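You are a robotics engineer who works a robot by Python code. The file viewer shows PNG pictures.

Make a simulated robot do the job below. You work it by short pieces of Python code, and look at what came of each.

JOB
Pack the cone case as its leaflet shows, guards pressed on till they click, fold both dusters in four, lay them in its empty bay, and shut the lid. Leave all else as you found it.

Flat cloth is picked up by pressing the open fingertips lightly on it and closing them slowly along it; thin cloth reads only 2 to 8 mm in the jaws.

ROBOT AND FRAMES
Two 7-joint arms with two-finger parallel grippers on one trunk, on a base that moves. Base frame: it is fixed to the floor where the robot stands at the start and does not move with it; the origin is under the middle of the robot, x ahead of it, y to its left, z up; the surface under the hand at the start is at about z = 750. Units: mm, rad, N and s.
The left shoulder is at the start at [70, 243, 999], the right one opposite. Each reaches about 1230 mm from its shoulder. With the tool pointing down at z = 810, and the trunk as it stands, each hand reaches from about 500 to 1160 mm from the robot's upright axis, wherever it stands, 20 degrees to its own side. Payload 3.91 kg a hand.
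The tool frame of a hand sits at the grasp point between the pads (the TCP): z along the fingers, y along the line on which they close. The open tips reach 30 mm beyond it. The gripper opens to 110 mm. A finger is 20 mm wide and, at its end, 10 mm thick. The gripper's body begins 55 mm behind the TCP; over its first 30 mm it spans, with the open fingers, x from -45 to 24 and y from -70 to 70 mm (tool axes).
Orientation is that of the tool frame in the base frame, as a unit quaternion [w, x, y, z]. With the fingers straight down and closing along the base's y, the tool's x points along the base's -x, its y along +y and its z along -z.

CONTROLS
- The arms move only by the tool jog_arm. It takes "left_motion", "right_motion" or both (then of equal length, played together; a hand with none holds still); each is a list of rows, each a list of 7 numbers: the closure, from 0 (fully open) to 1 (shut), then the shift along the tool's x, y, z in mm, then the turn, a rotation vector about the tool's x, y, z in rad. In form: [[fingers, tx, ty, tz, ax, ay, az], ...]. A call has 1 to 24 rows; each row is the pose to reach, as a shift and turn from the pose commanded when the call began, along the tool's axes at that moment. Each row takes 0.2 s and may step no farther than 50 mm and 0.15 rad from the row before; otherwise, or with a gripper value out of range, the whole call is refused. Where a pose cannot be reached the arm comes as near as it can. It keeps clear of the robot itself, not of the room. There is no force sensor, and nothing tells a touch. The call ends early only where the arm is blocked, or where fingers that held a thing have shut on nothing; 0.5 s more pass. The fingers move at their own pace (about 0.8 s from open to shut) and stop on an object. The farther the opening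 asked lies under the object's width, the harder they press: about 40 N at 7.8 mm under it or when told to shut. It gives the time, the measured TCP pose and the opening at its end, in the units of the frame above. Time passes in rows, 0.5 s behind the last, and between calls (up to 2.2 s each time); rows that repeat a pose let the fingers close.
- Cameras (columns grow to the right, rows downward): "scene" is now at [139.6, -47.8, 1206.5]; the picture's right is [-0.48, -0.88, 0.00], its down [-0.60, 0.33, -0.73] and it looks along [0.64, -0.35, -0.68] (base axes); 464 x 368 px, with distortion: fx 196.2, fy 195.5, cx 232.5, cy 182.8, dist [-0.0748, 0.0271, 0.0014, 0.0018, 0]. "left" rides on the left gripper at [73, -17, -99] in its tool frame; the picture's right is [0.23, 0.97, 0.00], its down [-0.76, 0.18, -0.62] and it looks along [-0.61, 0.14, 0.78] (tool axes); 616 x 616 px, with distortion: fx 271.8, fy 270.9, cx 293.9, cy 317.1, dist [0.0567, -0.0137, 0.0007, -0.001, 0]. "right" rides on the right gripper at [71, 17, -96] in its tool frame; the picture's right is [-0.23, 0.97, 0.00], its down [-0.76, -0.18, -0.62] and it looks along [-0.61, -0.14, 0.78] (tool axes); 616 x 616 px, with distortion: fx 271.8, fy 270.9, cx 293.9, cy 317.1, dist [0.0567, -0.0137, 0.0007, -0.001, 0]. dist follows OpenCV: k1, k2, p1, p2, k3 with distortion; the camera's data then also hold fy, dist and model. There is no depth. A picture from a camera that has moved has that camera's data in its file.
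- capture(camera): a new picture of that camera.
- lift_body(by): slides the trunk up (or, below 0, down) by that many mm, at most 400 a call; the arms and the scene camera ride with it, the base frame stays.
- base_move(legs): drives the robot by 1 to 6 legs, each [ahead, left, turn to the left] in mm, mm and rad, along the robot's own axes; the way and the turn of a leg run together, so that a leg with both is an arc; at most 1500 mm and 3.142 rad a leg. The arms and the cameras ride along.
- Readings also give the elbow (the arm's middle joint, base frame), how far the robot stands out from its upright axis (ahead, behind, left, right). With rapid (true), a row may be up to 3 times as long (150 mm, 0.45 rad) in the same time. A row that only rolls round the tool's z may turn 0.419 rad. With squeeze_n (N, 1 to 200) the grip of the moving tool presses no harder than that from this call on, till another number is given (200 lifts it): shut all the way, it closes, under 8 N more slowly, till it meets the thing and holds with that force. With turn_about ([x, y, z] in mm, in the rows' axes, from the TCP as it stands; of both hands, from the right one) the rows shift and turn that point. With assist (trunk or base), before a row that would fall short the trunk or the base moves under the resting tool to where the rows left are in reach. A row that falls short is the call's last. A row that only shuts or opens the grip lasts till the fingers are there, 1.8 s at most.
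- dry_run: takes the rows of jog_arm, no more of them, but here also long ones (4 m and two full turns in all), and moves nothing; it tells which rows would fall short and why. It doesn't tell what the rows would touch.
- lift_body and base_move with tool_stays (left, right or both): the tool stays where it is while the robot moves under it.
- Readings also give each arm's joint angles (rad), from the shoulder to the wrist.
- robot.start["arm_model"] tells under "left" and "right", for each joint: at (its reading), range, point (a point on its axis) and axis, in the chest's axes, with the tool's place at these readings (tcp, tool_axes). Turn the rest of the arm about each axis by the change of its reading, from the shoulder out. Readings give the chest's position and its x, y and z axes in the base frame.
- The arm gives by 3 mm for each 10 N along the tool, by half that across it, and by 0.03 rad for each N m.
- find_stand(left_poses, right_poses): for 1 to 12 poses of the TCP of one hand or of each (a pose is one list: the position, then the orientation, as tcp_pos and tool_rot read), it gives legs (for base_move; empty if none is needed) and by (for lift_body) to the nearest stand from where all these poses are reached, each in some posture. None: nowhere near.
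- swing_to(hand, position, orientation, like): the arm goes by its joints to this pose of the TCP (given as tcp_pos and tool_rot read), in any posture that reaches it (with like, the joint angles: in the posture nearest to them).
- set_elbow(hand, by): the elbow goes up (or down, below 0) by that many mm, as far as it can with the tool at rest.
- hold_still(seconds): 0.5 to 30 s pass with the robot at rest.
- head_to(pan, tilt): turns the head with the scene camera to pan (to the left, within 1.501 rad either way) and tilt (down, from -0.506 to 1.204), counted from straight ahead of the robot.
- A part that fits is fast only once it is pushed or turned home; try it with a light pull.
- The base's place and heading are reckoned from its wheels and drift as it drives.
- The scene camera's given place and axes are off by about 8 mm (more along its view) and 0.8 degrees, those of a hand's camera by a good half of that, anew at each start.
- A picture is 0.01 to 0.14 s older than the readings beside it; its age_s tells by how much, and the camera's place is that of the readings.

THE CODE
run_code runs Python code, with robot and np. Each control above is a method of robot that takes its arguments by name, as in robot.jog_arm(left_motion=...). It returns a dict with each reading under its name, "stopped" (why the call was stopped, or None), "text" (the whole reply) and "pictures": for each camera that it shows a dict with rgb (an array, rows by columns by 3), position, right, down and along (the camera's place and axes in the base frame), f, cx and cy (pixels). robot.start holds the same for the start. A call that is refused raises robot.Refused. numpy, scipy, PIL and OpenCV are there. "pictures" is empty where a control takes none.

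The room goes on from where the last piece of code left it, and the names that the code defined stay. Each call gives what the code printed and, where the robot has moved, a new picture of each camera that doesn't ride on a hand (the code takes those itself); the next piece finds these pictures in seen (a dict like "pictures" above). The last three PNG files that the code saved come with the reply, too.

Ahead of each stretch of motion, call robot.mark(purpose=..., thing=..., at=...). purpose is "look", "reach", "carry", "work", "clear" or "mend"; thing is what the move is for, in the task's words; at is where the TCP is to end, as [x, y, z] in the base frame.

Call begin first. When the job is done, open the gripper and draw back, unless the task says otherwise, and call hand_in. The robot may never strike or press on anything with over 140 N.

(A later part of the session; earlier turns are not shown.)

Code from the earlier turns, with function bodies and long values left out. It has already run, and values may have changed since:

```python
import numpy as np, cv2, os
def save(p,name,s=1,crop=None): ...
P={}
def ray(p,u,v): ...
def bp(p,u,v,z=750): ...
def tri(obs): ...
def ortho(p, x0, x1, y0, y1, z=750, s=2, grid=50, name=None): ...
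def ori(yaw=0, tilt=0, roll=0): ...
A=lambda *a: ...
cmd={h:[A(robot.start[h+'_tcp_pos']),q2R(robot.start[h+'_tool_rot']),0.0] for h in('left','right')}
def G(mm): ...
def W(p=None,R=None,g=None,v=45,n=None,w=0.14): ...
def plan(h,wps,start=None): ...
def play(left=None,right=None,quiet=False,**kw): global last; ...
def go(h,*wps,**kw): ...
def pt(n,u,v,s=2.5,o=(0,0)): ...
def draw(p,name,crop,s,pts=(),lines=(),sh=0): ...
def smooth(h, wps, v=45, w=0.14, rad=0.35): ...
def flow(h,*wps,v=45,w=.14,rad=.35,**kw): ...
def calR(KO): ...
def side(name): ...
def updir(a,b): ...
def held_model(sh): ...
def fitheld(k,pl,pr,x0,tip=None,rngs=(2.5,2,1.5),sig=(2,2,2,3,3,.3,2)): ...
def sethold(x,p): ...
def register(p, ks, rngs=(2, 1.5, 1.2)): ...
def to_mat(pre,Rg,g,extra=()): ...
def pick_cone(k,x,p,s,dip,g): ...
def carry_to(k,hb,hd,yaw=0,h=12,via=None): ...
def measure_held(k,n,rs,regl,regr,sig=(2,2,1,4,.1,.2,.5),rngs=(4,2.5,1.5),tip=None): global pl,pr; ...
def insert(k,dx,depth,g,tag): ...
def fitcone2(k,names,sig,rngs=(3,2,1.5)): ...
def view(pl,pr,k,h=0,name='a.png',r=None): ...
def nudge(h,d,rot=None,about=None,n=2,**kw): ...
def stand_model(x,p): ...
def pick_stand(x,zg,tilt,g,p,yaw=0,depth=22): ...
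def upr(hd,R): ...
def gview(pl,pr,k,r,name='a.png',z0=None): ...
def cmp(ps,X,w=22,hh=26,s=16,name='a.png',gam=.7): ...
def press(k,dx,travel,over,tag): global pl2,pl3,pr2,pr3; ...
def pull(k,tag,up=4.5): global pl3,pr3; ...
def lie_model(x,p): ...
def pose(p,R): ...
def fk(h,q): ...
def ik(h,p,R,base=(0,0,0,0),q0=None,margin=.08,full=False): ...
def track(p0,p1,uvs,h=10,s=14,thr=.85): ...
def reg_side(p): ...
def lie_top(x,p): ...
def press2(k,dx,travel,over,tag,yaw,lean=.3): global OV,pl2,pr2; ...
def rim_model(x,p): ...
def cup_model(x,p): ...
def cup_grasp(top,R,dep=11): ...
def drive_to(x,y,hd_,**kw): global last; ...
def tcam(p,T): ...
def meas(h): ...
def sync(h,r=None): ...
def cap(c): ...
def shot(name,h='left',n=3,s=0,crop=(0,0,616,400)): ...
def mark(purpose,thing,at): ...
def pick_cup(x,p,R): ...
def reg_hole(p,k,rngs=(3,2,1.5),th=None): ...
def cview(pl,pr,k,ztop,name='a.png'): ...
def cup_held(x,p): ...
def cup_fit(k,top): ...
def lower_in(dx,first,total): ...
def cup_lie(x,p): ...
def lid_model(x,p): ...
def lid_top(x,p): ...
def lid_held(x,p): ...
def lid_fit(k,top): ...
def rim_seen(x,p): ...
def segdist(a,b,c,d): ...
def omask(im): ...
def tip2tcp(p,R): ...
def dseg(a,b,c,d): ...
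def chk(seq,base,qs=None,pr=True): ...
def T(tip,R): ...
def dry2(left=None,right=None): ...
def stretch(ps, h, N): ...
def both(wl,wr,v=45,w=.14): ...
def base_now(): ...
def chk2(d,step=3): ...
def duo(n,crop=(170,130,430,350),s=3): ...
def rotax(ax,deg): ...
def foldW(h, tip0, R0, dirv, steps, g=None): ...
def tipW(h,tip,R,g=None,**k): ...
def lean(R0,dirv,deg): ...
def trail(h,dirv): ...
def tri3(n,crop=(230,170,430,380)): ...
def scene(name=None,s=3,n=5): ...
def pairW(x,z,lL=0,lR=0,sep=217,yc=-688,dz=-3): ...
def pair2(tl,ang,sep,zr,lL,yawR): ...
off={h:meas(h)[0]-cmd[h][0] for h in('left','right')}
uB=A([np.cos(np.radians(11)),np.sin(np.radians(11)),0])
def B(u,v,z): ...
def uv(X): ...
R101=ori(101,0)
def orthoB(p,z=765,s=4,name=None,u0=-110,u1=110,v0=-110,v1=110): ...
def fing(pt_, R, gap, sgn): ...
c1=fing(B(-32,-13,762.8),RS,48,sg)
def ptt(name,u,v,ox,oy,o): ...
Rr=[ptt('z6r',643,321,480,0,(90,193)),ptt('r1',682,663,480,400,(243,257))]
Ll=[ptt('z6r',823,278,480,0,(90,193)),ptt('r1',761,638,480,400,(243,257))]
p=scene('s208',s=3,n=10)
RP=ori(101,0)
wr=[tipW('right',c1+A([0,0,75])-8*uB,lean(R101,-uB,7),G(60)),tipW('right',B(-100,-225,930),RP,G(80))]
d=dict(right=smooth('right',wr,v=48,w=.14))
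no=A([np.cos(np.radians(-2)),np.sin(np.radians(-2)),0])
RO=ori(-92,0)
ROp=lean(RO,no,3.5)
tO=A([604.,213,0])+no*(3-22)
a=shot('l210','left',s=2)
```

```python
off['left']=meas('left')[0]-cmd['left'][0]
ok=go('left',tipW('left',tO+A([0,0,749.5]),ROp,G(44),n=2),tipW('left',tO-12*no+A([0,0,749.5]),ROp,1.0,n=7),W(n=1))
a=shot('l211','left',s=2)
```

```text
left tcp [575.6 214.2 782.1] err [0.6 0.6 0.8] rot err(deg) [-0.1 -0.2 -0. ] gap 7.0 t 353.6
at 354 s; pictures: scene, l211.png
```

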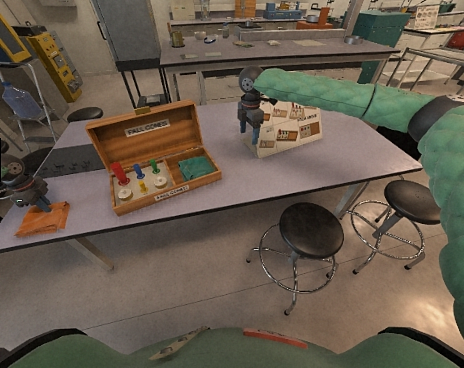

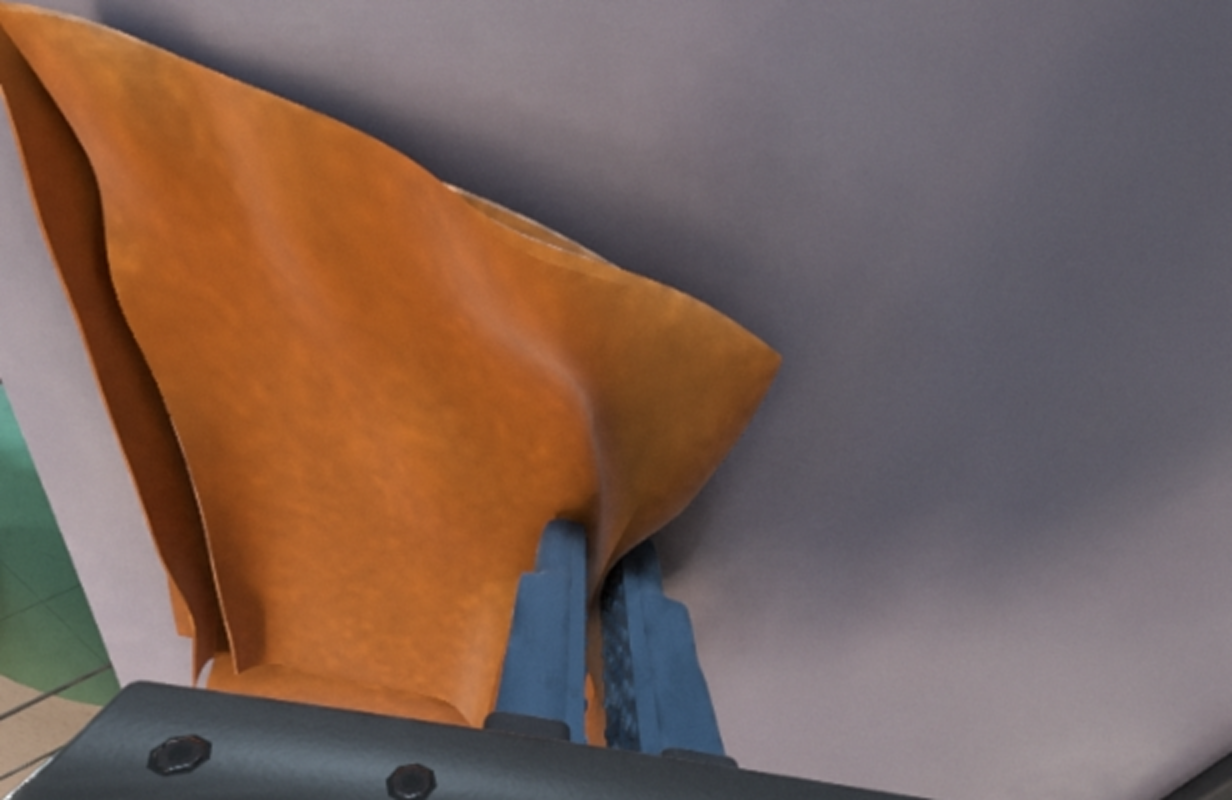

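```python
mark('carry','orange duster',B(42,0,808))
ok=go('left',tipW('left',[570,212,790],ROp,1.0,n=3),tipW('left',[562,208,828],lean(RO,no,1),1.0,n=3))
a=shot('l212','left',s=2)
p=scene('s212',s=3)
save(draw(p,None,(0,150,110,250),9),'s212c.png')
```

```text
left tcp [562.5 208.2 858.6] err [-0.1  0.7 -1.2] rot err(deg) [-0.2  0.4 -0.1] gap 2.5 t 355.7
at 356 s; pictures: scene, l212.png, s212.png, s212c.png
```

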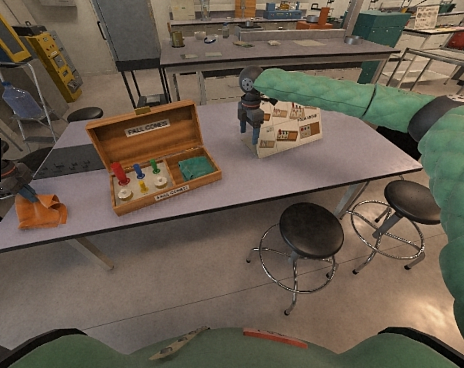

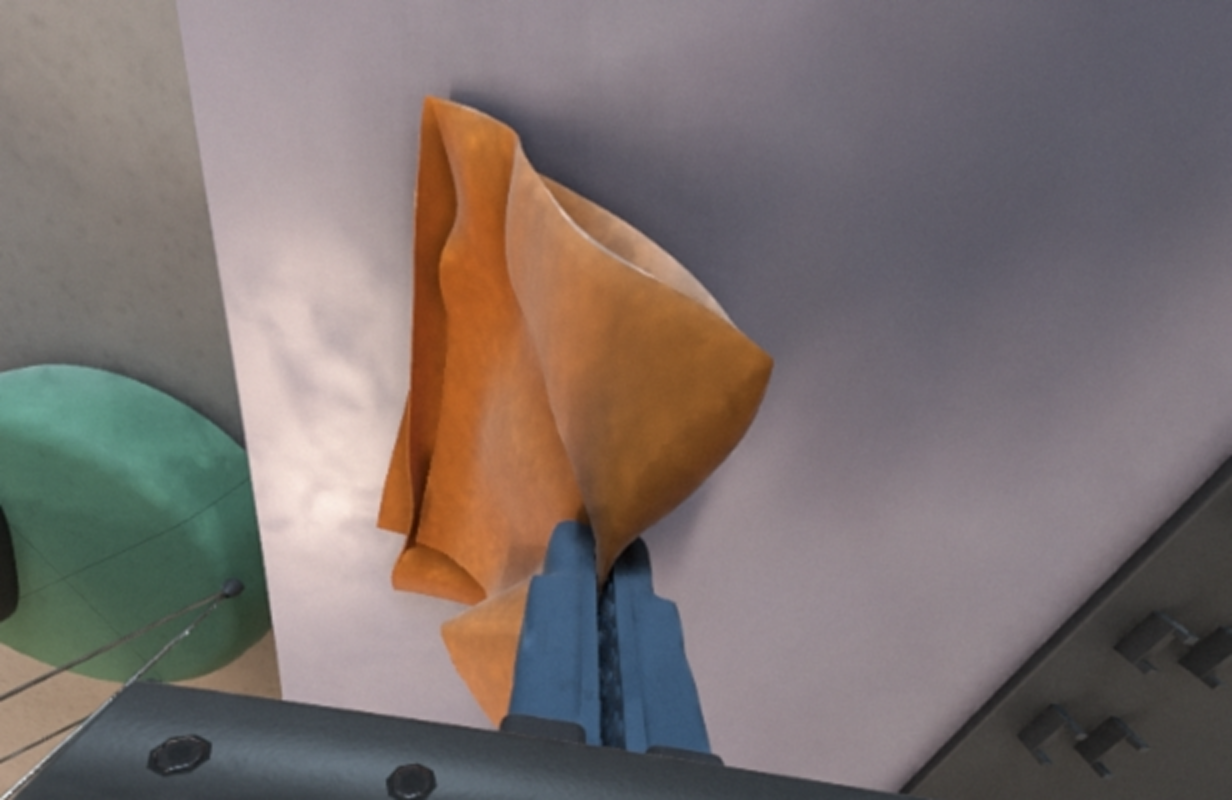

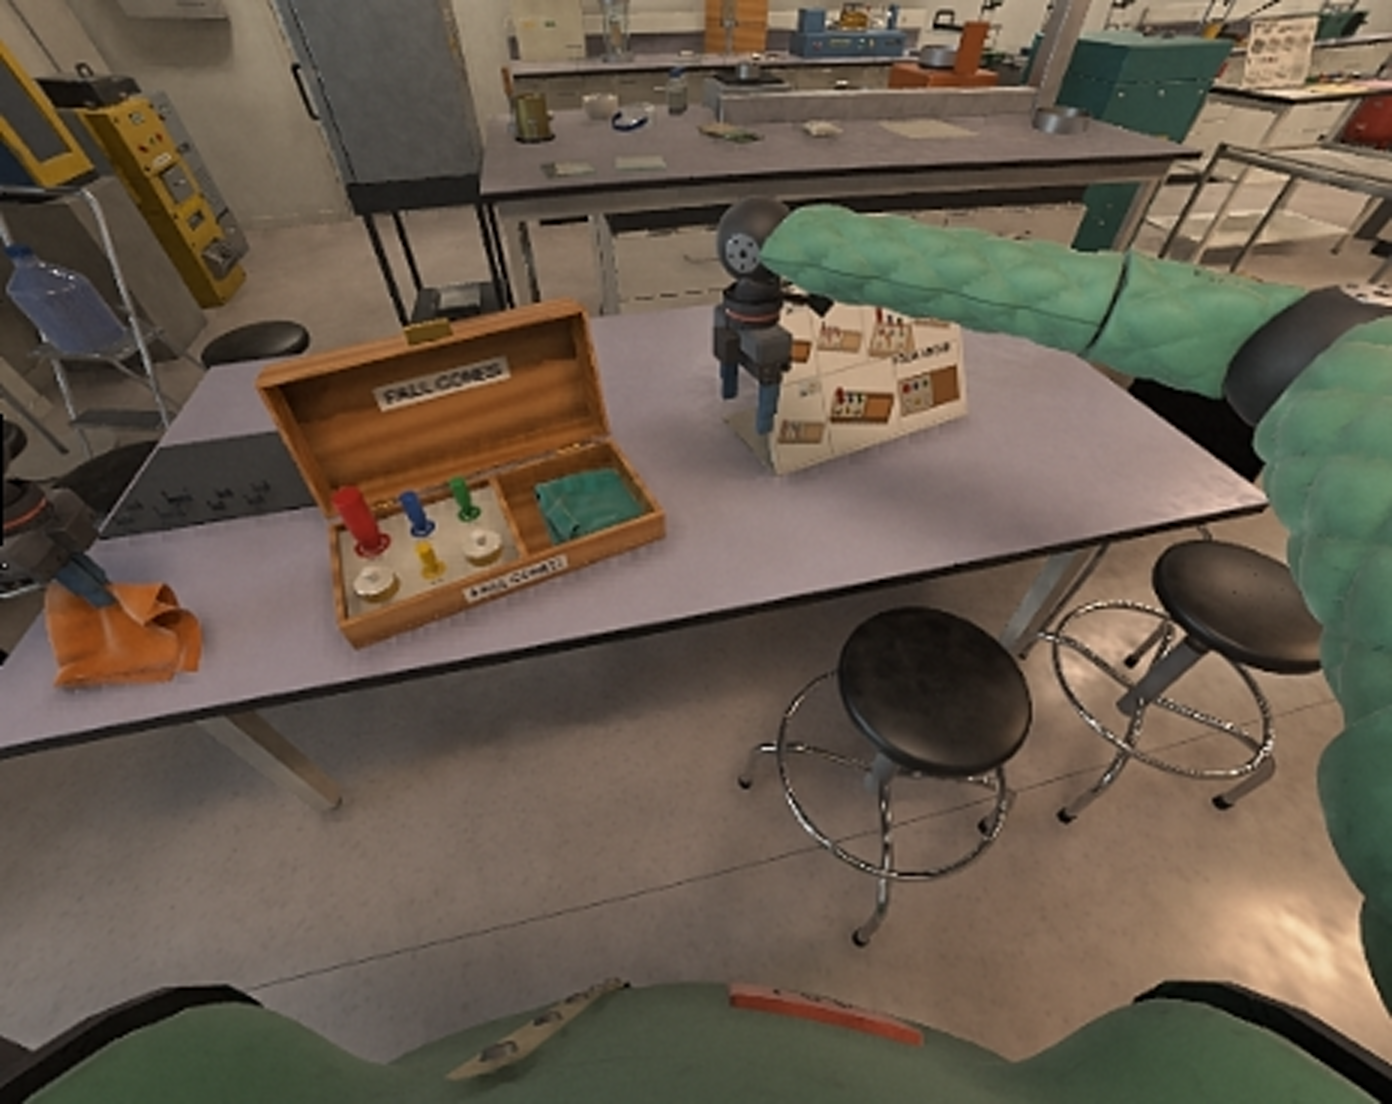

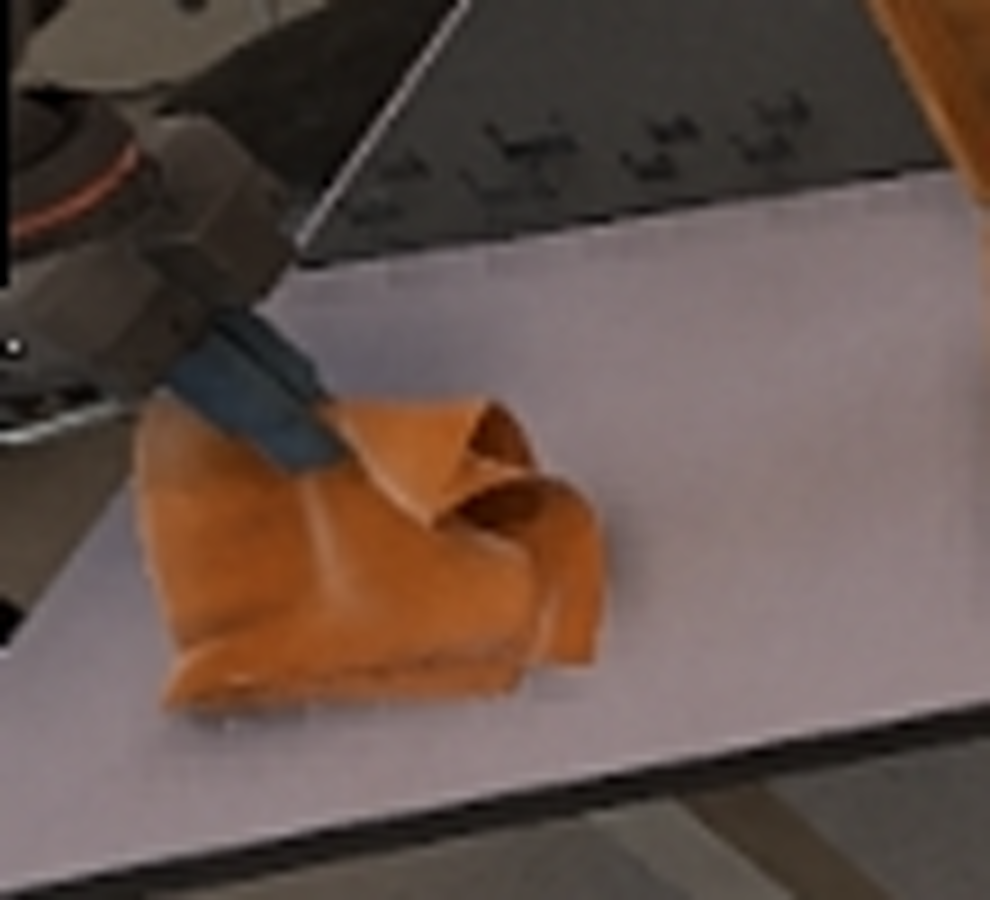

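```python
p=scene('s213',s=3,n=16)
im=draw(p,None,(10,185,80,235),16)
g=cv2.GaussianBlur(im,(0,0),14);save(np.clip(im.astype('f4')*2.3-g*1.0,0,255).astype('u1'),'s213c.png')
def bpy(p,u,v,y):
    d=ray(p,u,v);return p['position']+d*(y-p['position'][1])/d[1]
for nm,q in dict(spine=(490,400),intop=(470,462),inshould=(560,480),inlow=(600,540),L1tip=(430,525),L1low=(525,555),L2c=(595,662)).items():
    print(nm,[np.round(bpy(*pt('s212',*q,9,(0,150)),y)) for y in(135,150,165)])
a=shot('l213','left',n=5)
save(draw(a,None,(170,220,400,400),5),'l213c.png')
```

```text
spine [array([564., 135., 832.]), array([582., 150., 816.]), array([600., 165., 801.])]
intop [array([534., 135., 828.]), array([551., 150., 813.]), array([568., 165., 797.])]
inshould [array([560., 135., 783.]), array([578., 150., 766.]), array([595., 165., 749.])]
inlow [array([552., 135., 751.]), array([569., 150., 733.]), array([586., 165., 715.])]
L1tip [array([498., 135., 833.]), array([514., 150., 817.]), array([530., 165., 802.])]
L1low [array([518., 135., 786.]), array([535., 150., 769.]), array([551., 165., 752.])]
L2c [array([501., 135., 730.]), array([517., 150., 711.]), array([533., 165., 693.])]
at 356 s; pictures: s213.png, s213c.png, l213c.png
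```

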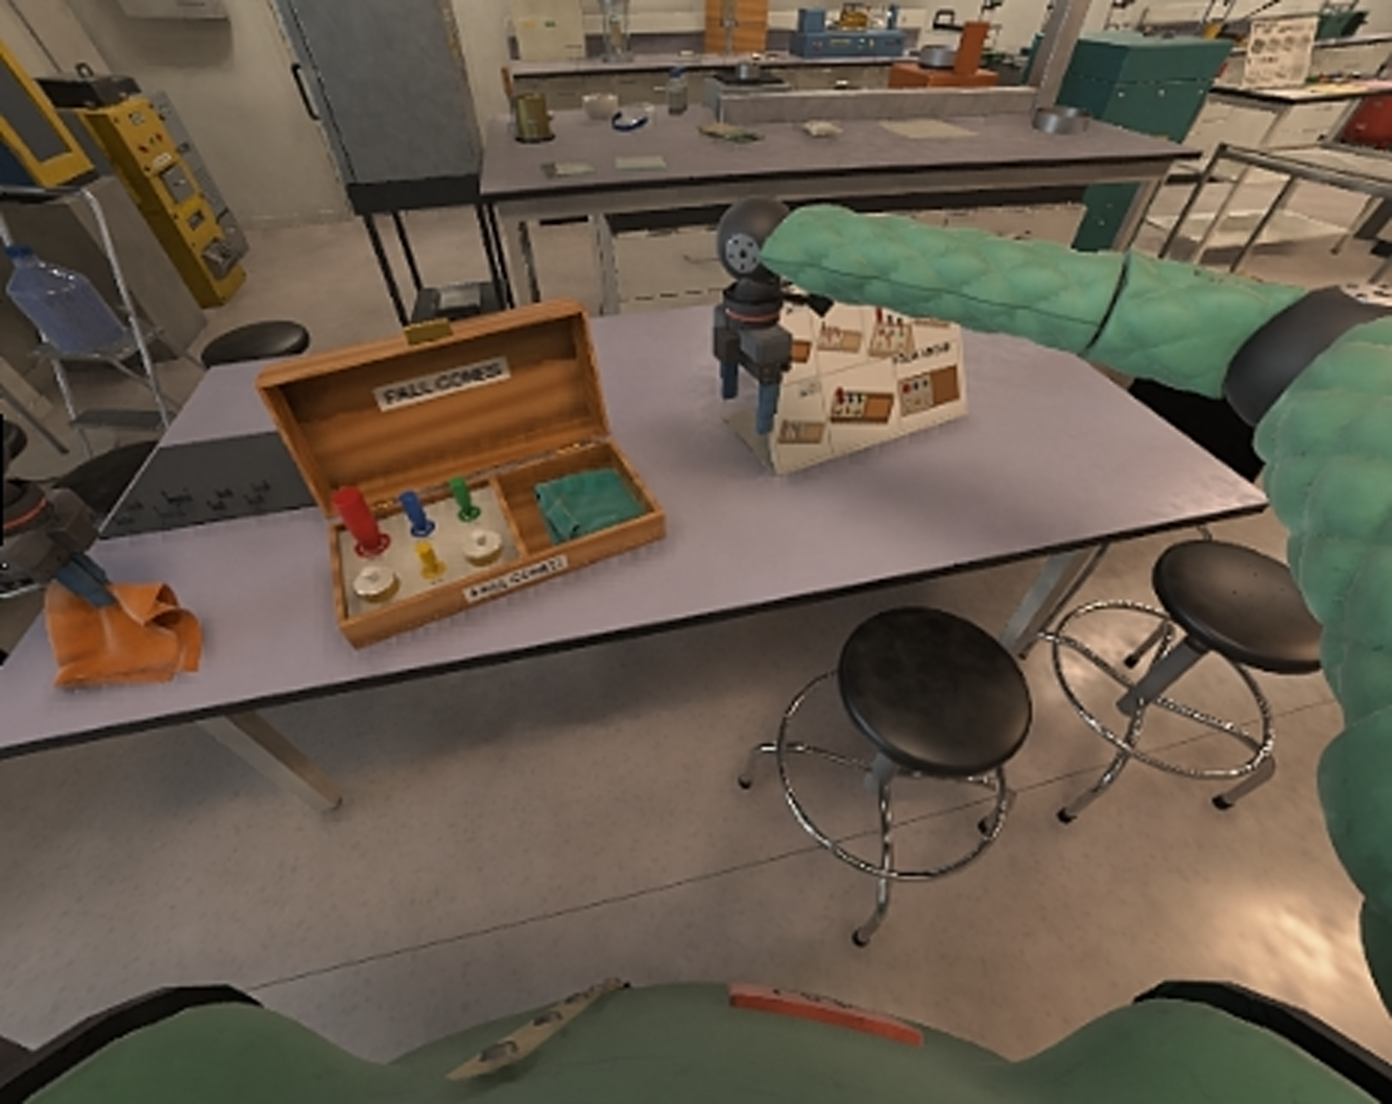

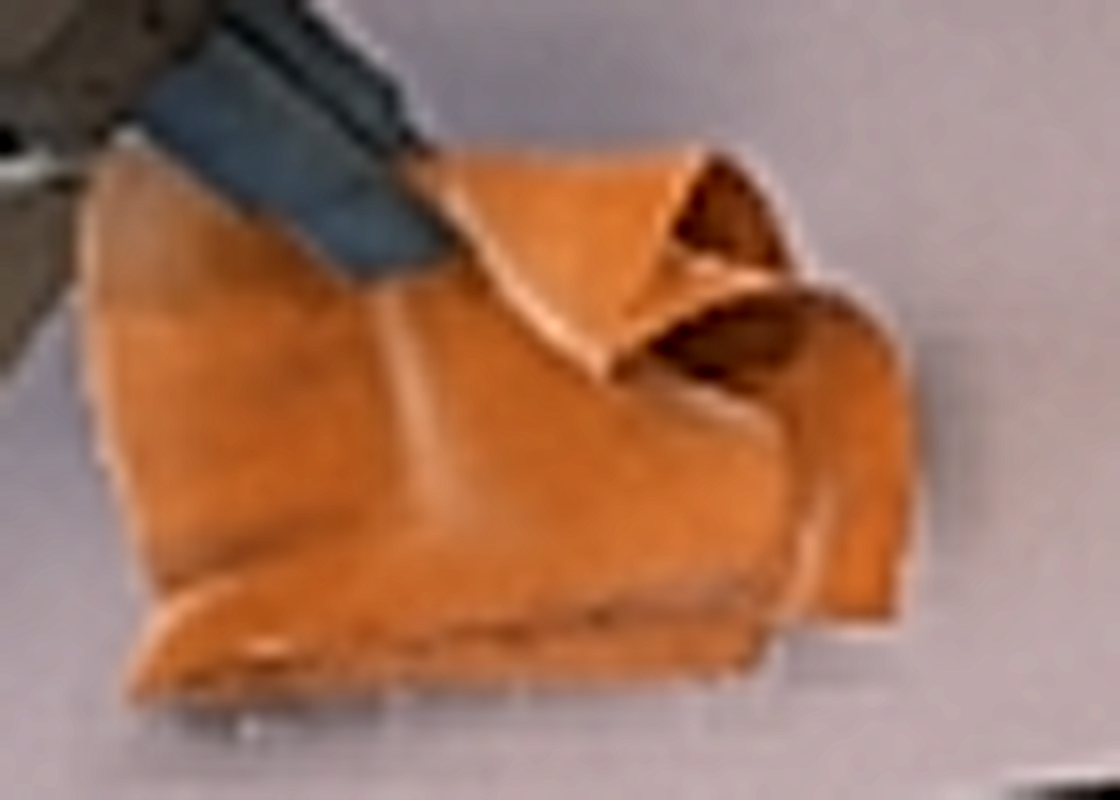

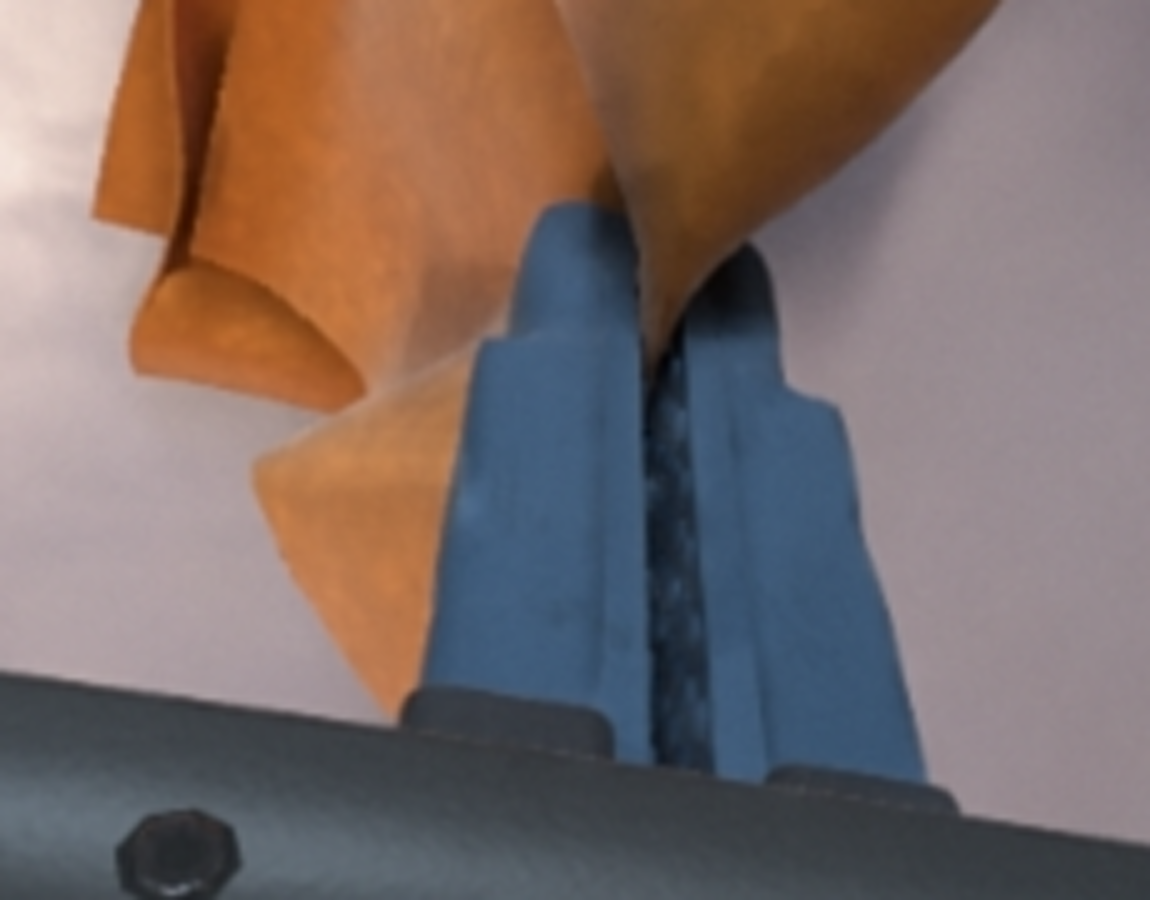

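```python
ok=flow('left',tipW('left',[556,196,872],ori(-91,0),1.0),tipW('left',[530,120,925],ori(-89,0),1.0),v=28)
a=shot('l214','left',s=2)
p=scene('s214',s=3,n=12)
im=draw(p,None,(10,155,100,235),12)
g=cv2.GaussianBlur(im,(0,0),10);save(np.clip(im.astype('f4')*2.3-g*1.0,0,255).astype('u1'),'s214c.png')
```

```text
left tcp [529.6 120.2 955.7] err [-0.5  0.7 -1.1] rot err(deg) [ 0.1  0.1 -0. ] gap 2.5 t 357.4
at 359 s; pictures: scene, l214.png, s214.png, s214c.png
```

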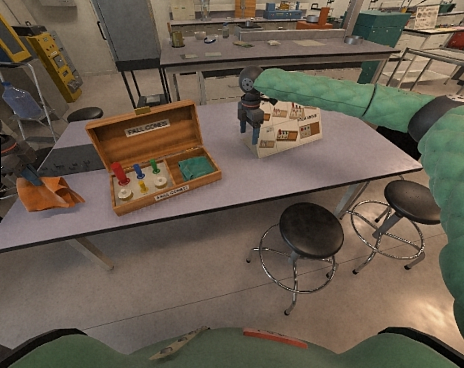

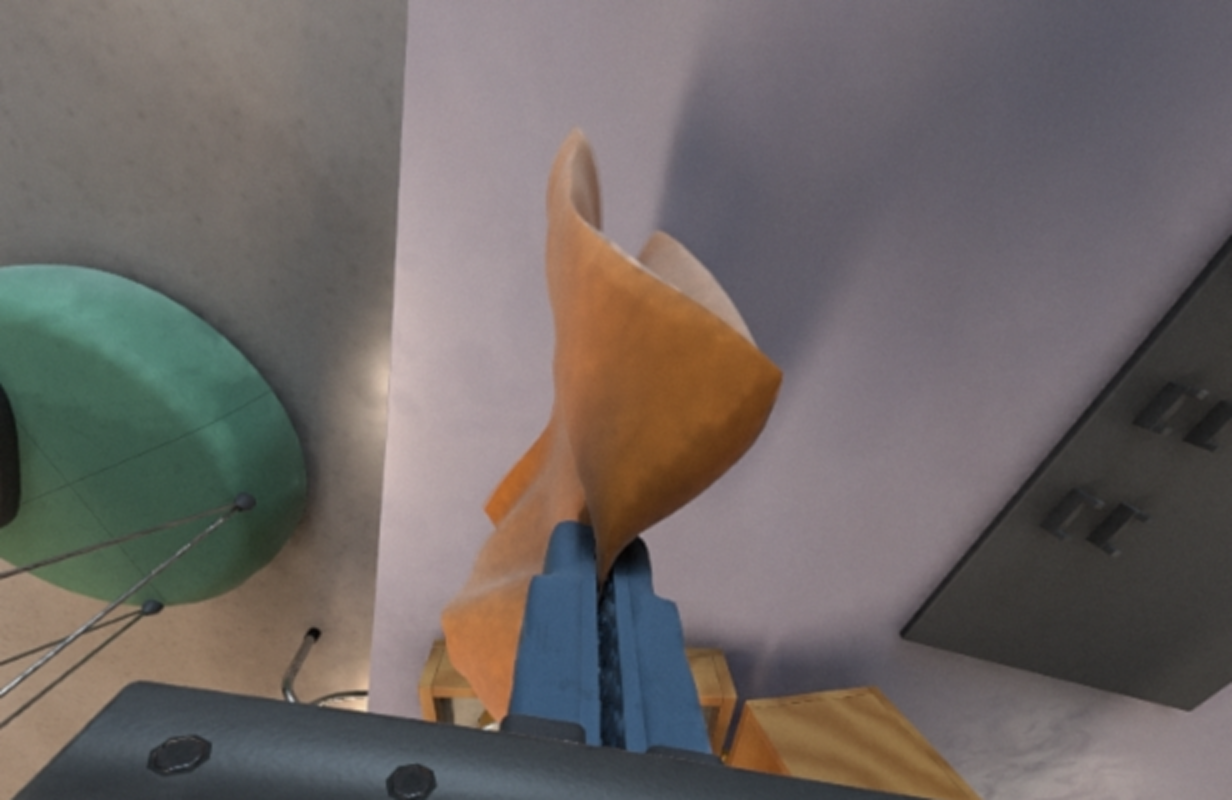

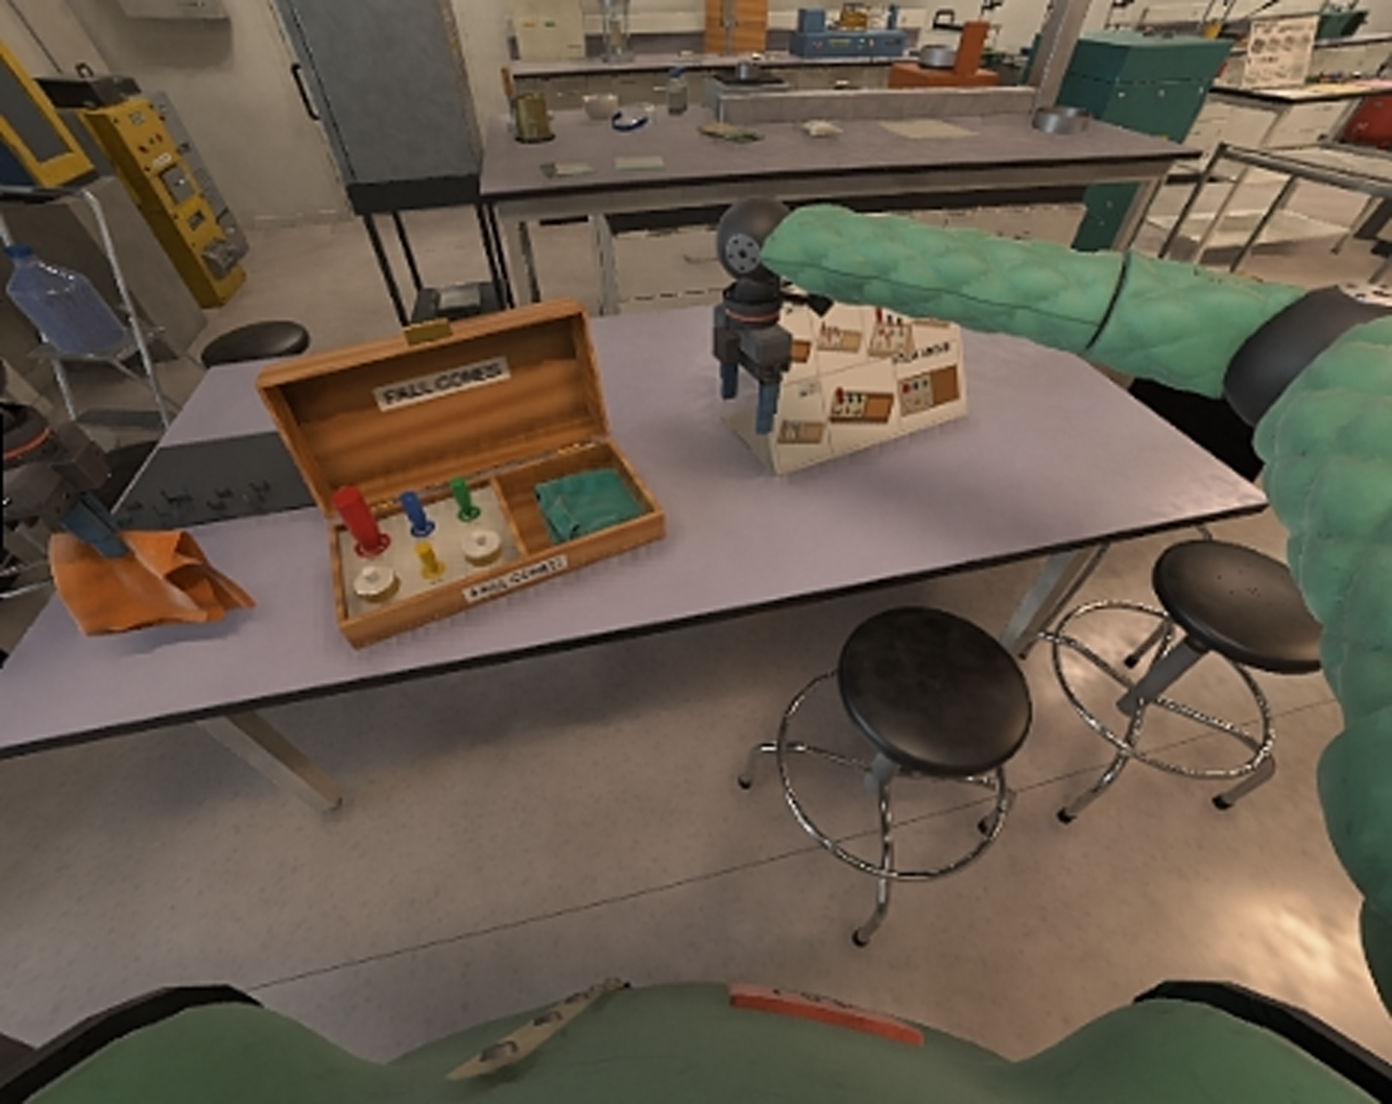

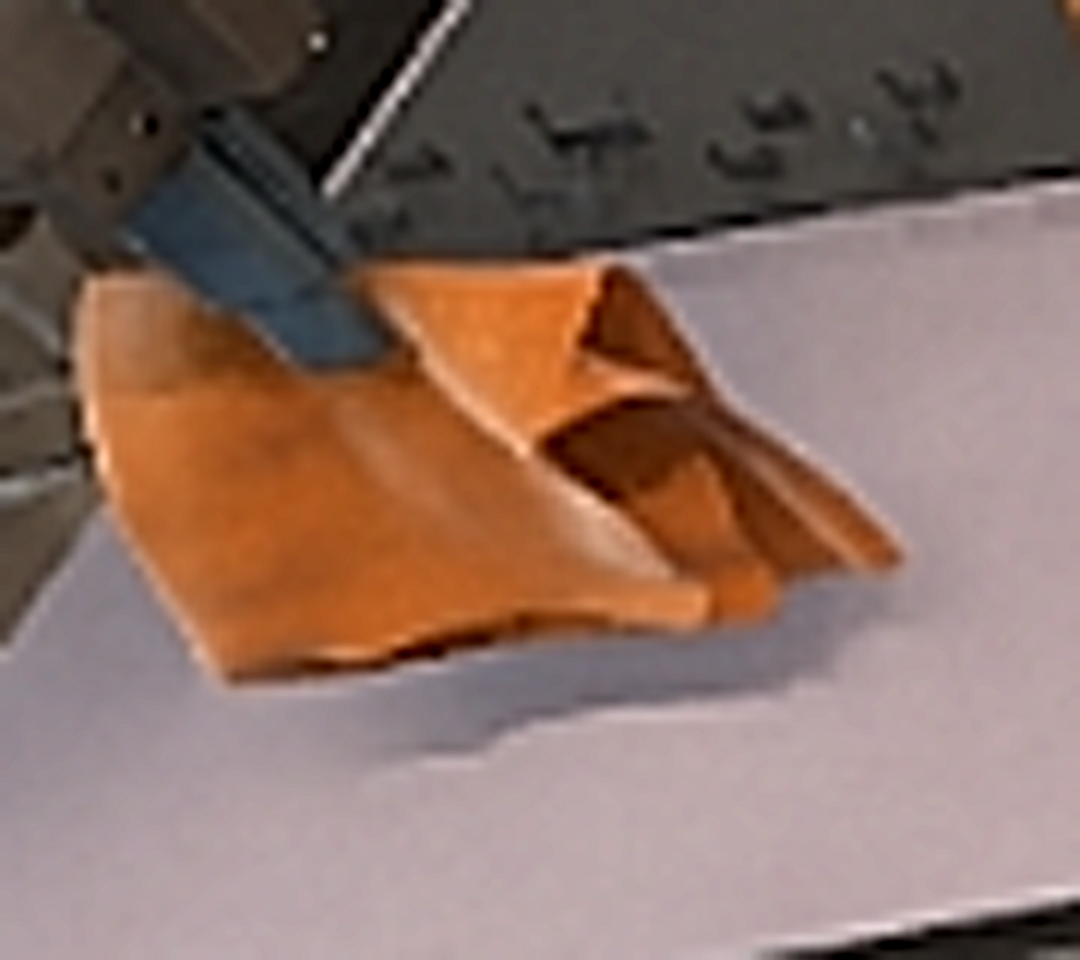

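```python
RL=ori(-79,0)
wps=[tipW('left',[490,-40,952],ori(-86,0),1.0),tipW('left',[468,-260,945],ori(-82,0),1.0),tipW('left',B(-160,0,892),RL,1.0)]
d=dict(left=smooth('left',wps,v=40,w=.14))
d2=dict(left=d['left']+plan('left',[tipW('left',B(-60,0,865),RL,1.0),tipW('left',B(45,0,778),RL,1.0)],start=d['left'][-1]))
dry2(**d2);chk2(d2)
```

```text
22 every row is in reach
2 | l e0 j4 2.12 j5 1.58 j6 -1.56 j7 -0.66 elb [152, 378, 1169] obs 222
5 | l e0 j4 2.21 j5 1.60 j6 -1.54 j7 -0.38 elb [228, 340, 1187] obs 245
8 | l e0 j4 2.22 j5 1.61 j6 -1.50 j7 -0.12 elb [318, 272, 1203] obs 275
11 | l e0 j4 2.17 j5 1.59 j6 -1.45 j7 0.09 elb [398, 177, 1207] obs 296
14 | l e0 j4 2.07 j5 1.56 j6 -1.41 j7 0.22 elb [449, 85, 1194] obs 292
17 | l e0 j4 1.87 j5 1.56 j6 -1.39 j7 0.02 elb [449, 87, 1179] obs 209
20 | l e0 j4 1.67 j5 1.53 j6 -1.32 j7 -0.13 elb [455, 71, 1147] obs 130
21 | l e0 j4 1.60 j5 1.53 j6 -1.30 j7 -0.19 elb [458, 62, 1135] obs 104
at 359 s; pictures: scene
```

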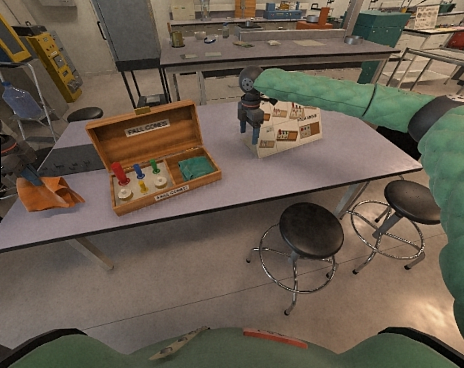

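```python
ok=play(**d)
a=shot('l215','left',s=2)
b=shot('r215','right',s=2)
p=scene('s215',s=3,n=10)
save(draw(p,None,(150,130,250,220),10),'s215c.png')
```

```text
left tcp [ 471.1 -408.8  923.7] err [ 1.1  0.2 -0.1] rot err(deg) [-0.4  0.  -0. ] gap 2.5 t 362.5
at 363 s; pictures: scene, r215.png, s215.png, s215c.png
```

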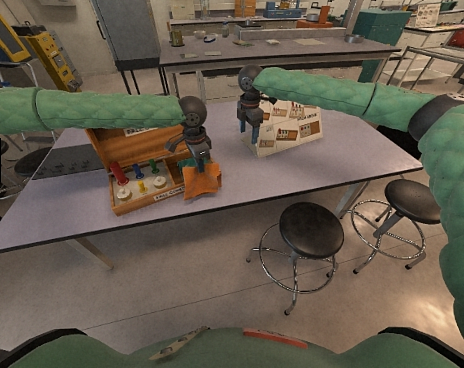

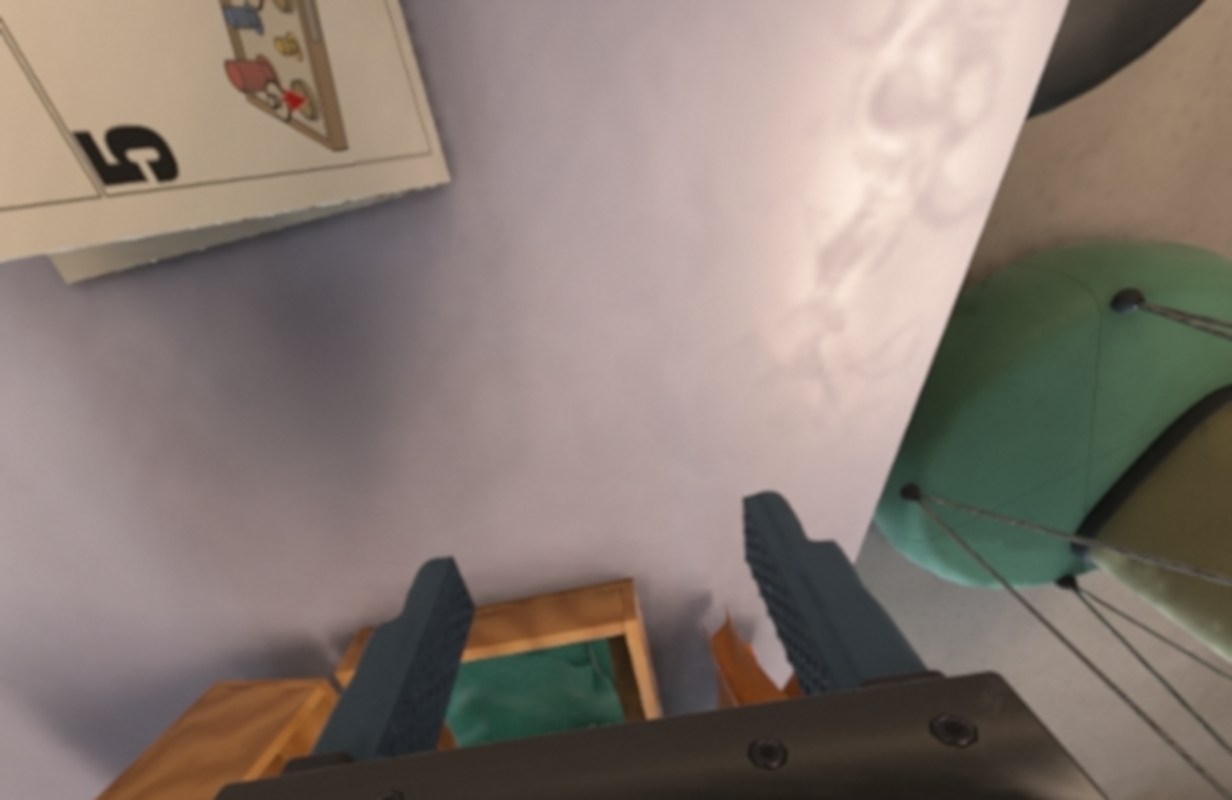

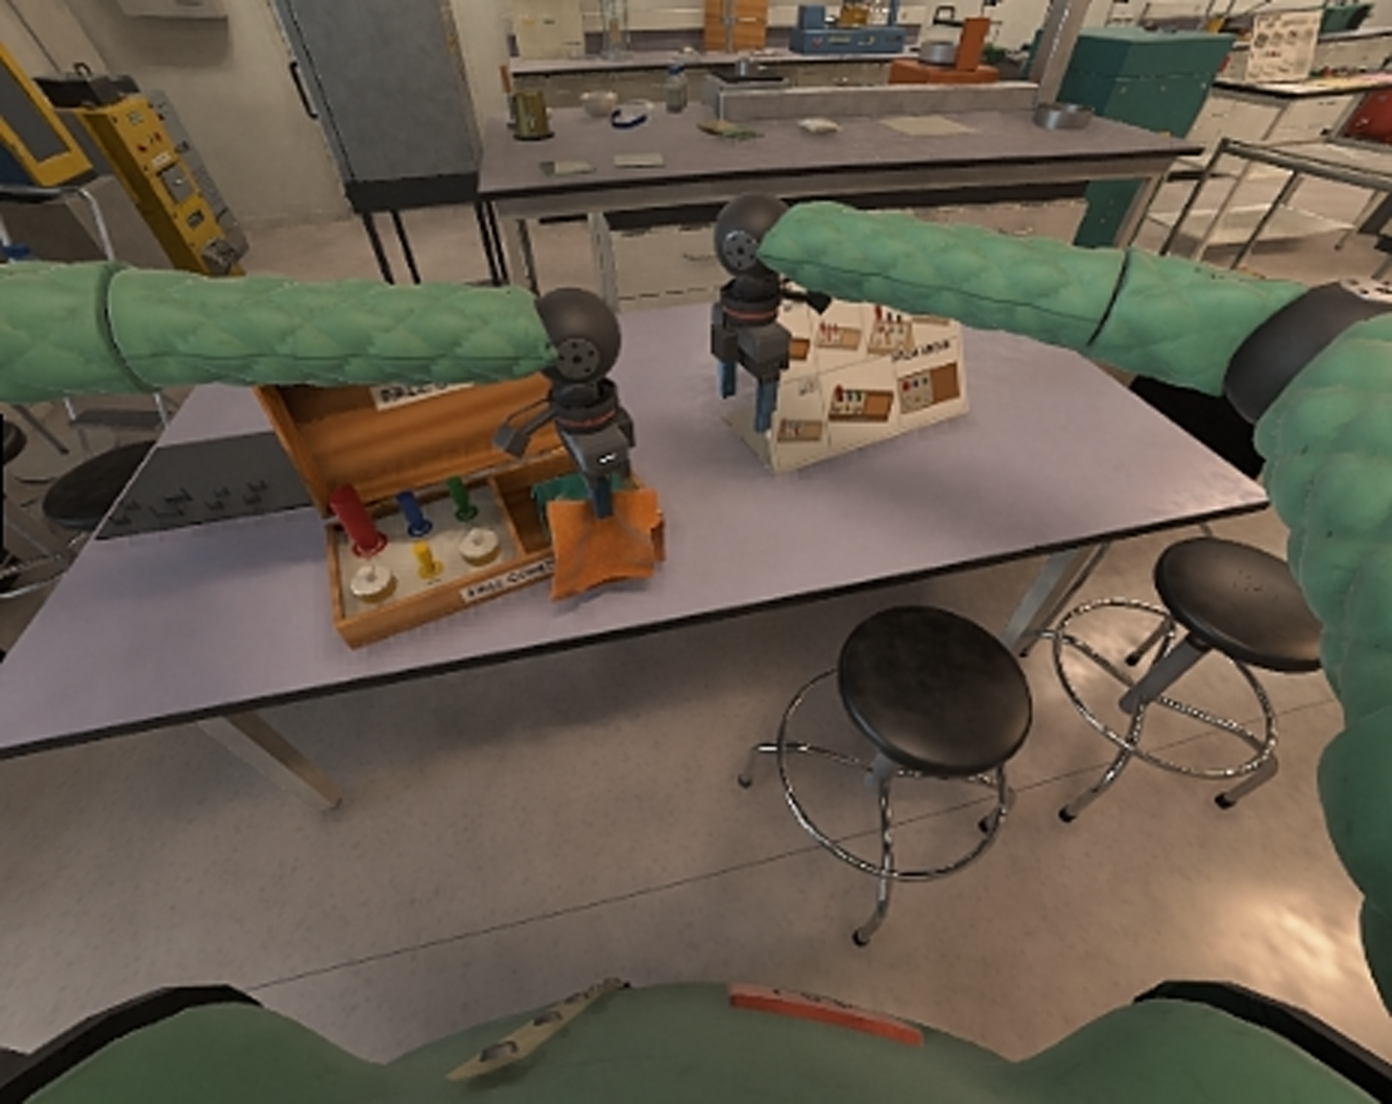

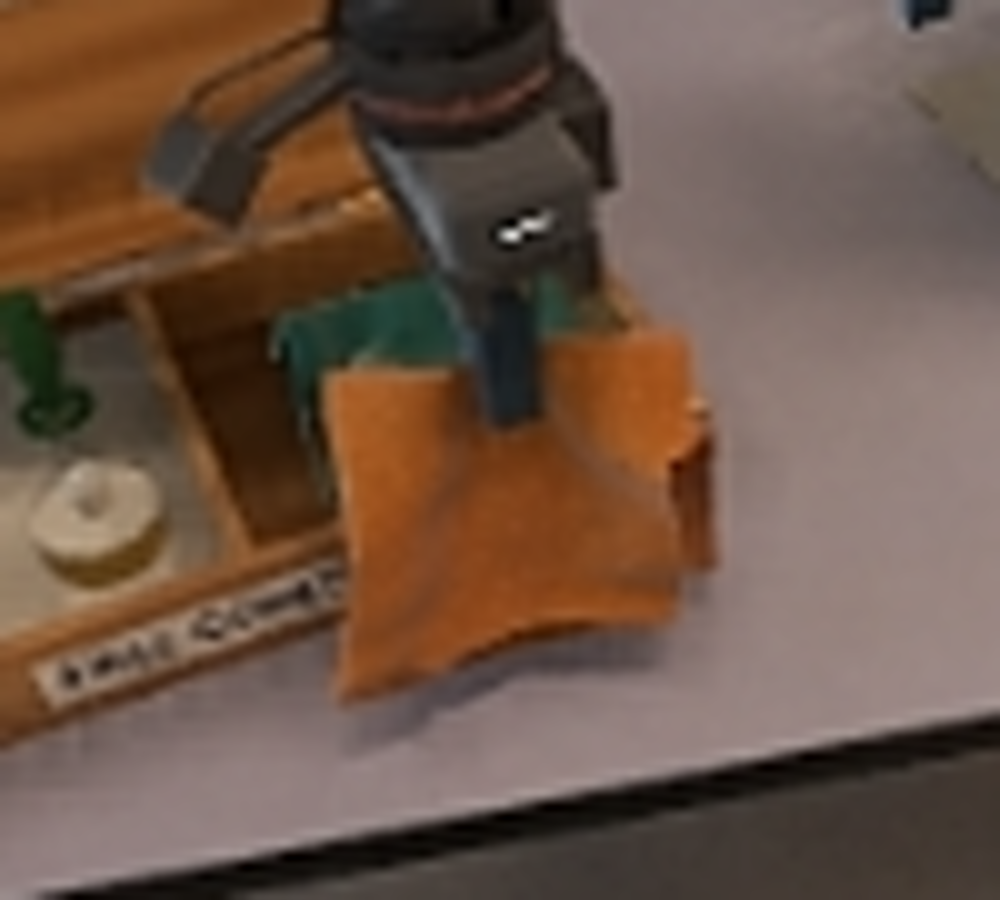

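```python
save(draw(P['l215'],None,(150,20,560,380),3),'l215c.png')
X,e=tri([pt('r215',728,614,2,(0,0)),pt('s215',718,567,10,(150,130))]);print('rb',uv(X),e)
```

```text
rb [-157.6  -76.6  774.5] [2.2, 2.2]
at 363 s; pictures: l215c.png
```

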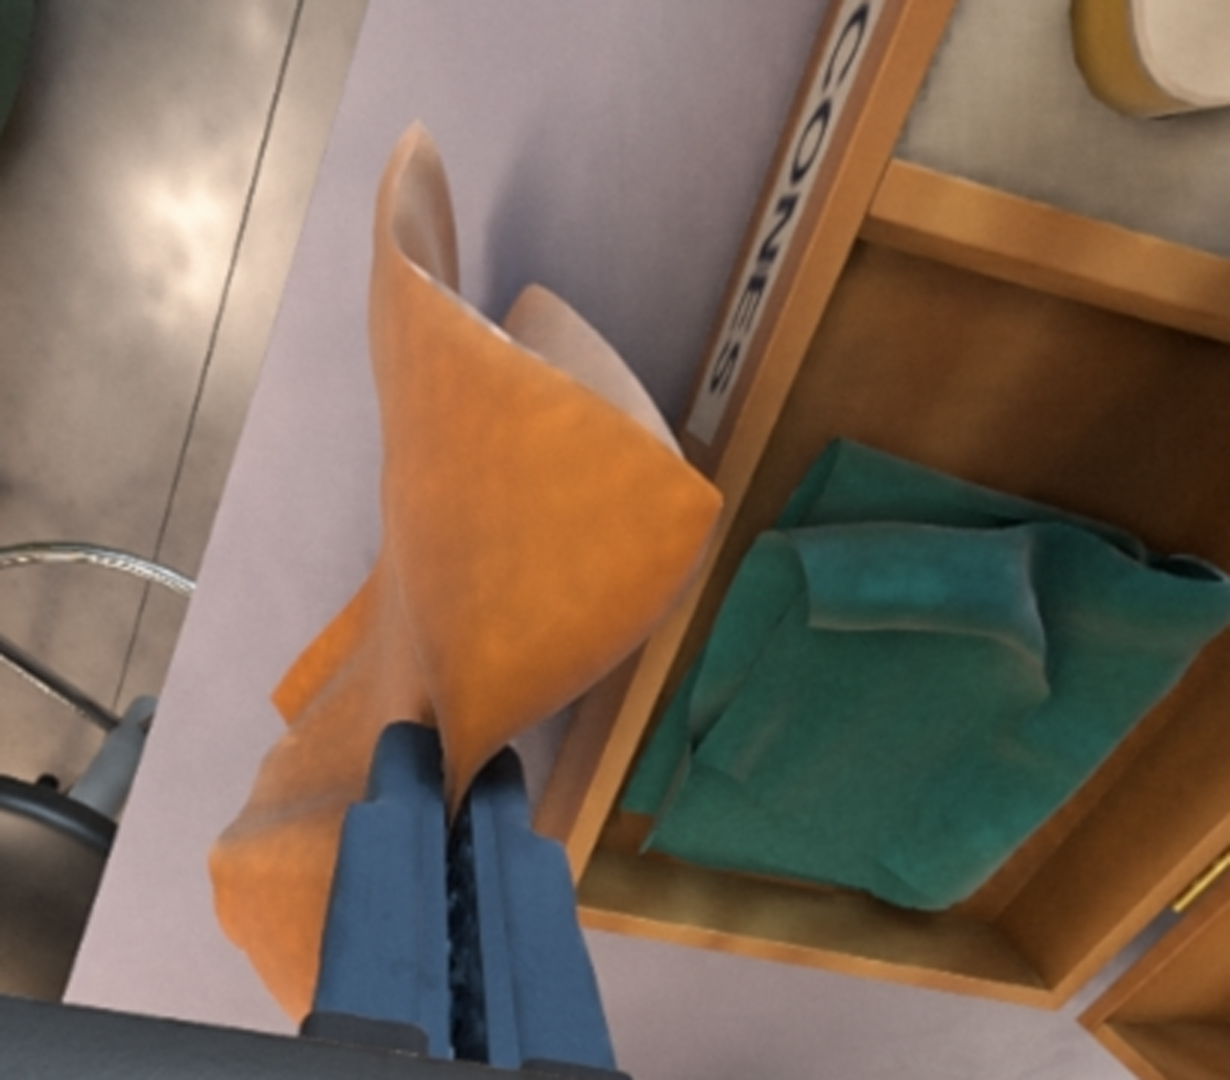

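```python
for nm,(h,s) in dict(lb=((418,122),(340,700)),ltop=((722,497),(325,375)),L1c=((272,697),(678,620))).items():
    X,e=tri([pt('l215',*h,3,(150,20)),pt('s215',*s,10,(150,130))]);print(nm,uv(X),e)
for nm,h in dict(ifl=(868,216),ifr=(577,907),ibr=(1052,990),obr=(1055,1008)).items():
    print(nm,uv(bp(*pt('l215',*h,3,(150,20)),797.5)))
for nm,(h,s) in dict(ruck=((812,627),None)).items(): pass
print(uv(meas('left')[0]+30*meas('left')[1][:,2]))
```

```text
lb [-183.9   84.8  806.8] [2.4, 2.4]
ltop [-139.2   55.6  916.6] [1.8, 1.8]
L1c [-199.3  -41.4  798.4] [3.1, 3.1]
ifl [-90.9  94.5 797.5]
ifr [-86.8 -93.5 797.5]
ibr [ 97.2 -91.1 797.5]
obr [104.6 -99.2 797.5]
[-159.    -0.7  893.7]
at 363 s; pictures: none, as the robot has not moved
```

```python
off['left']=meas('left')[0]-cmd['left'][0]
wps=[tipW('left',B(-102,-3,876),RL,1.0),tipW('left',B(-45,-3,838),RL,1.0),tipW('left',B(5,-3,806),RL,1.0),tipW('left',B(47,-3,782),RL,1.0)]
ok=flow('left',*wps,v=22)
a=shot('l216','left',s=2)
b=shot('r216','right')
save(draw(b,None,(150,260,400,400),4),'r216c.png')
p=scene('s216',s=3,n=10)
save(draw(p,None,(150,120,250,210),10),'s216c.png')
save(a,'l216.png',2,(0,0,616,400))
```

```text
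left tcp [ 673.3 -370.8  811.8] err [ 0.7  1.4 -0.3] rot err(deg) [-0.4  0.  -0. ] gap 2.5 t 366.1
at 366 s; pictures: scene, s216.png, s216c.png, l216.png
```

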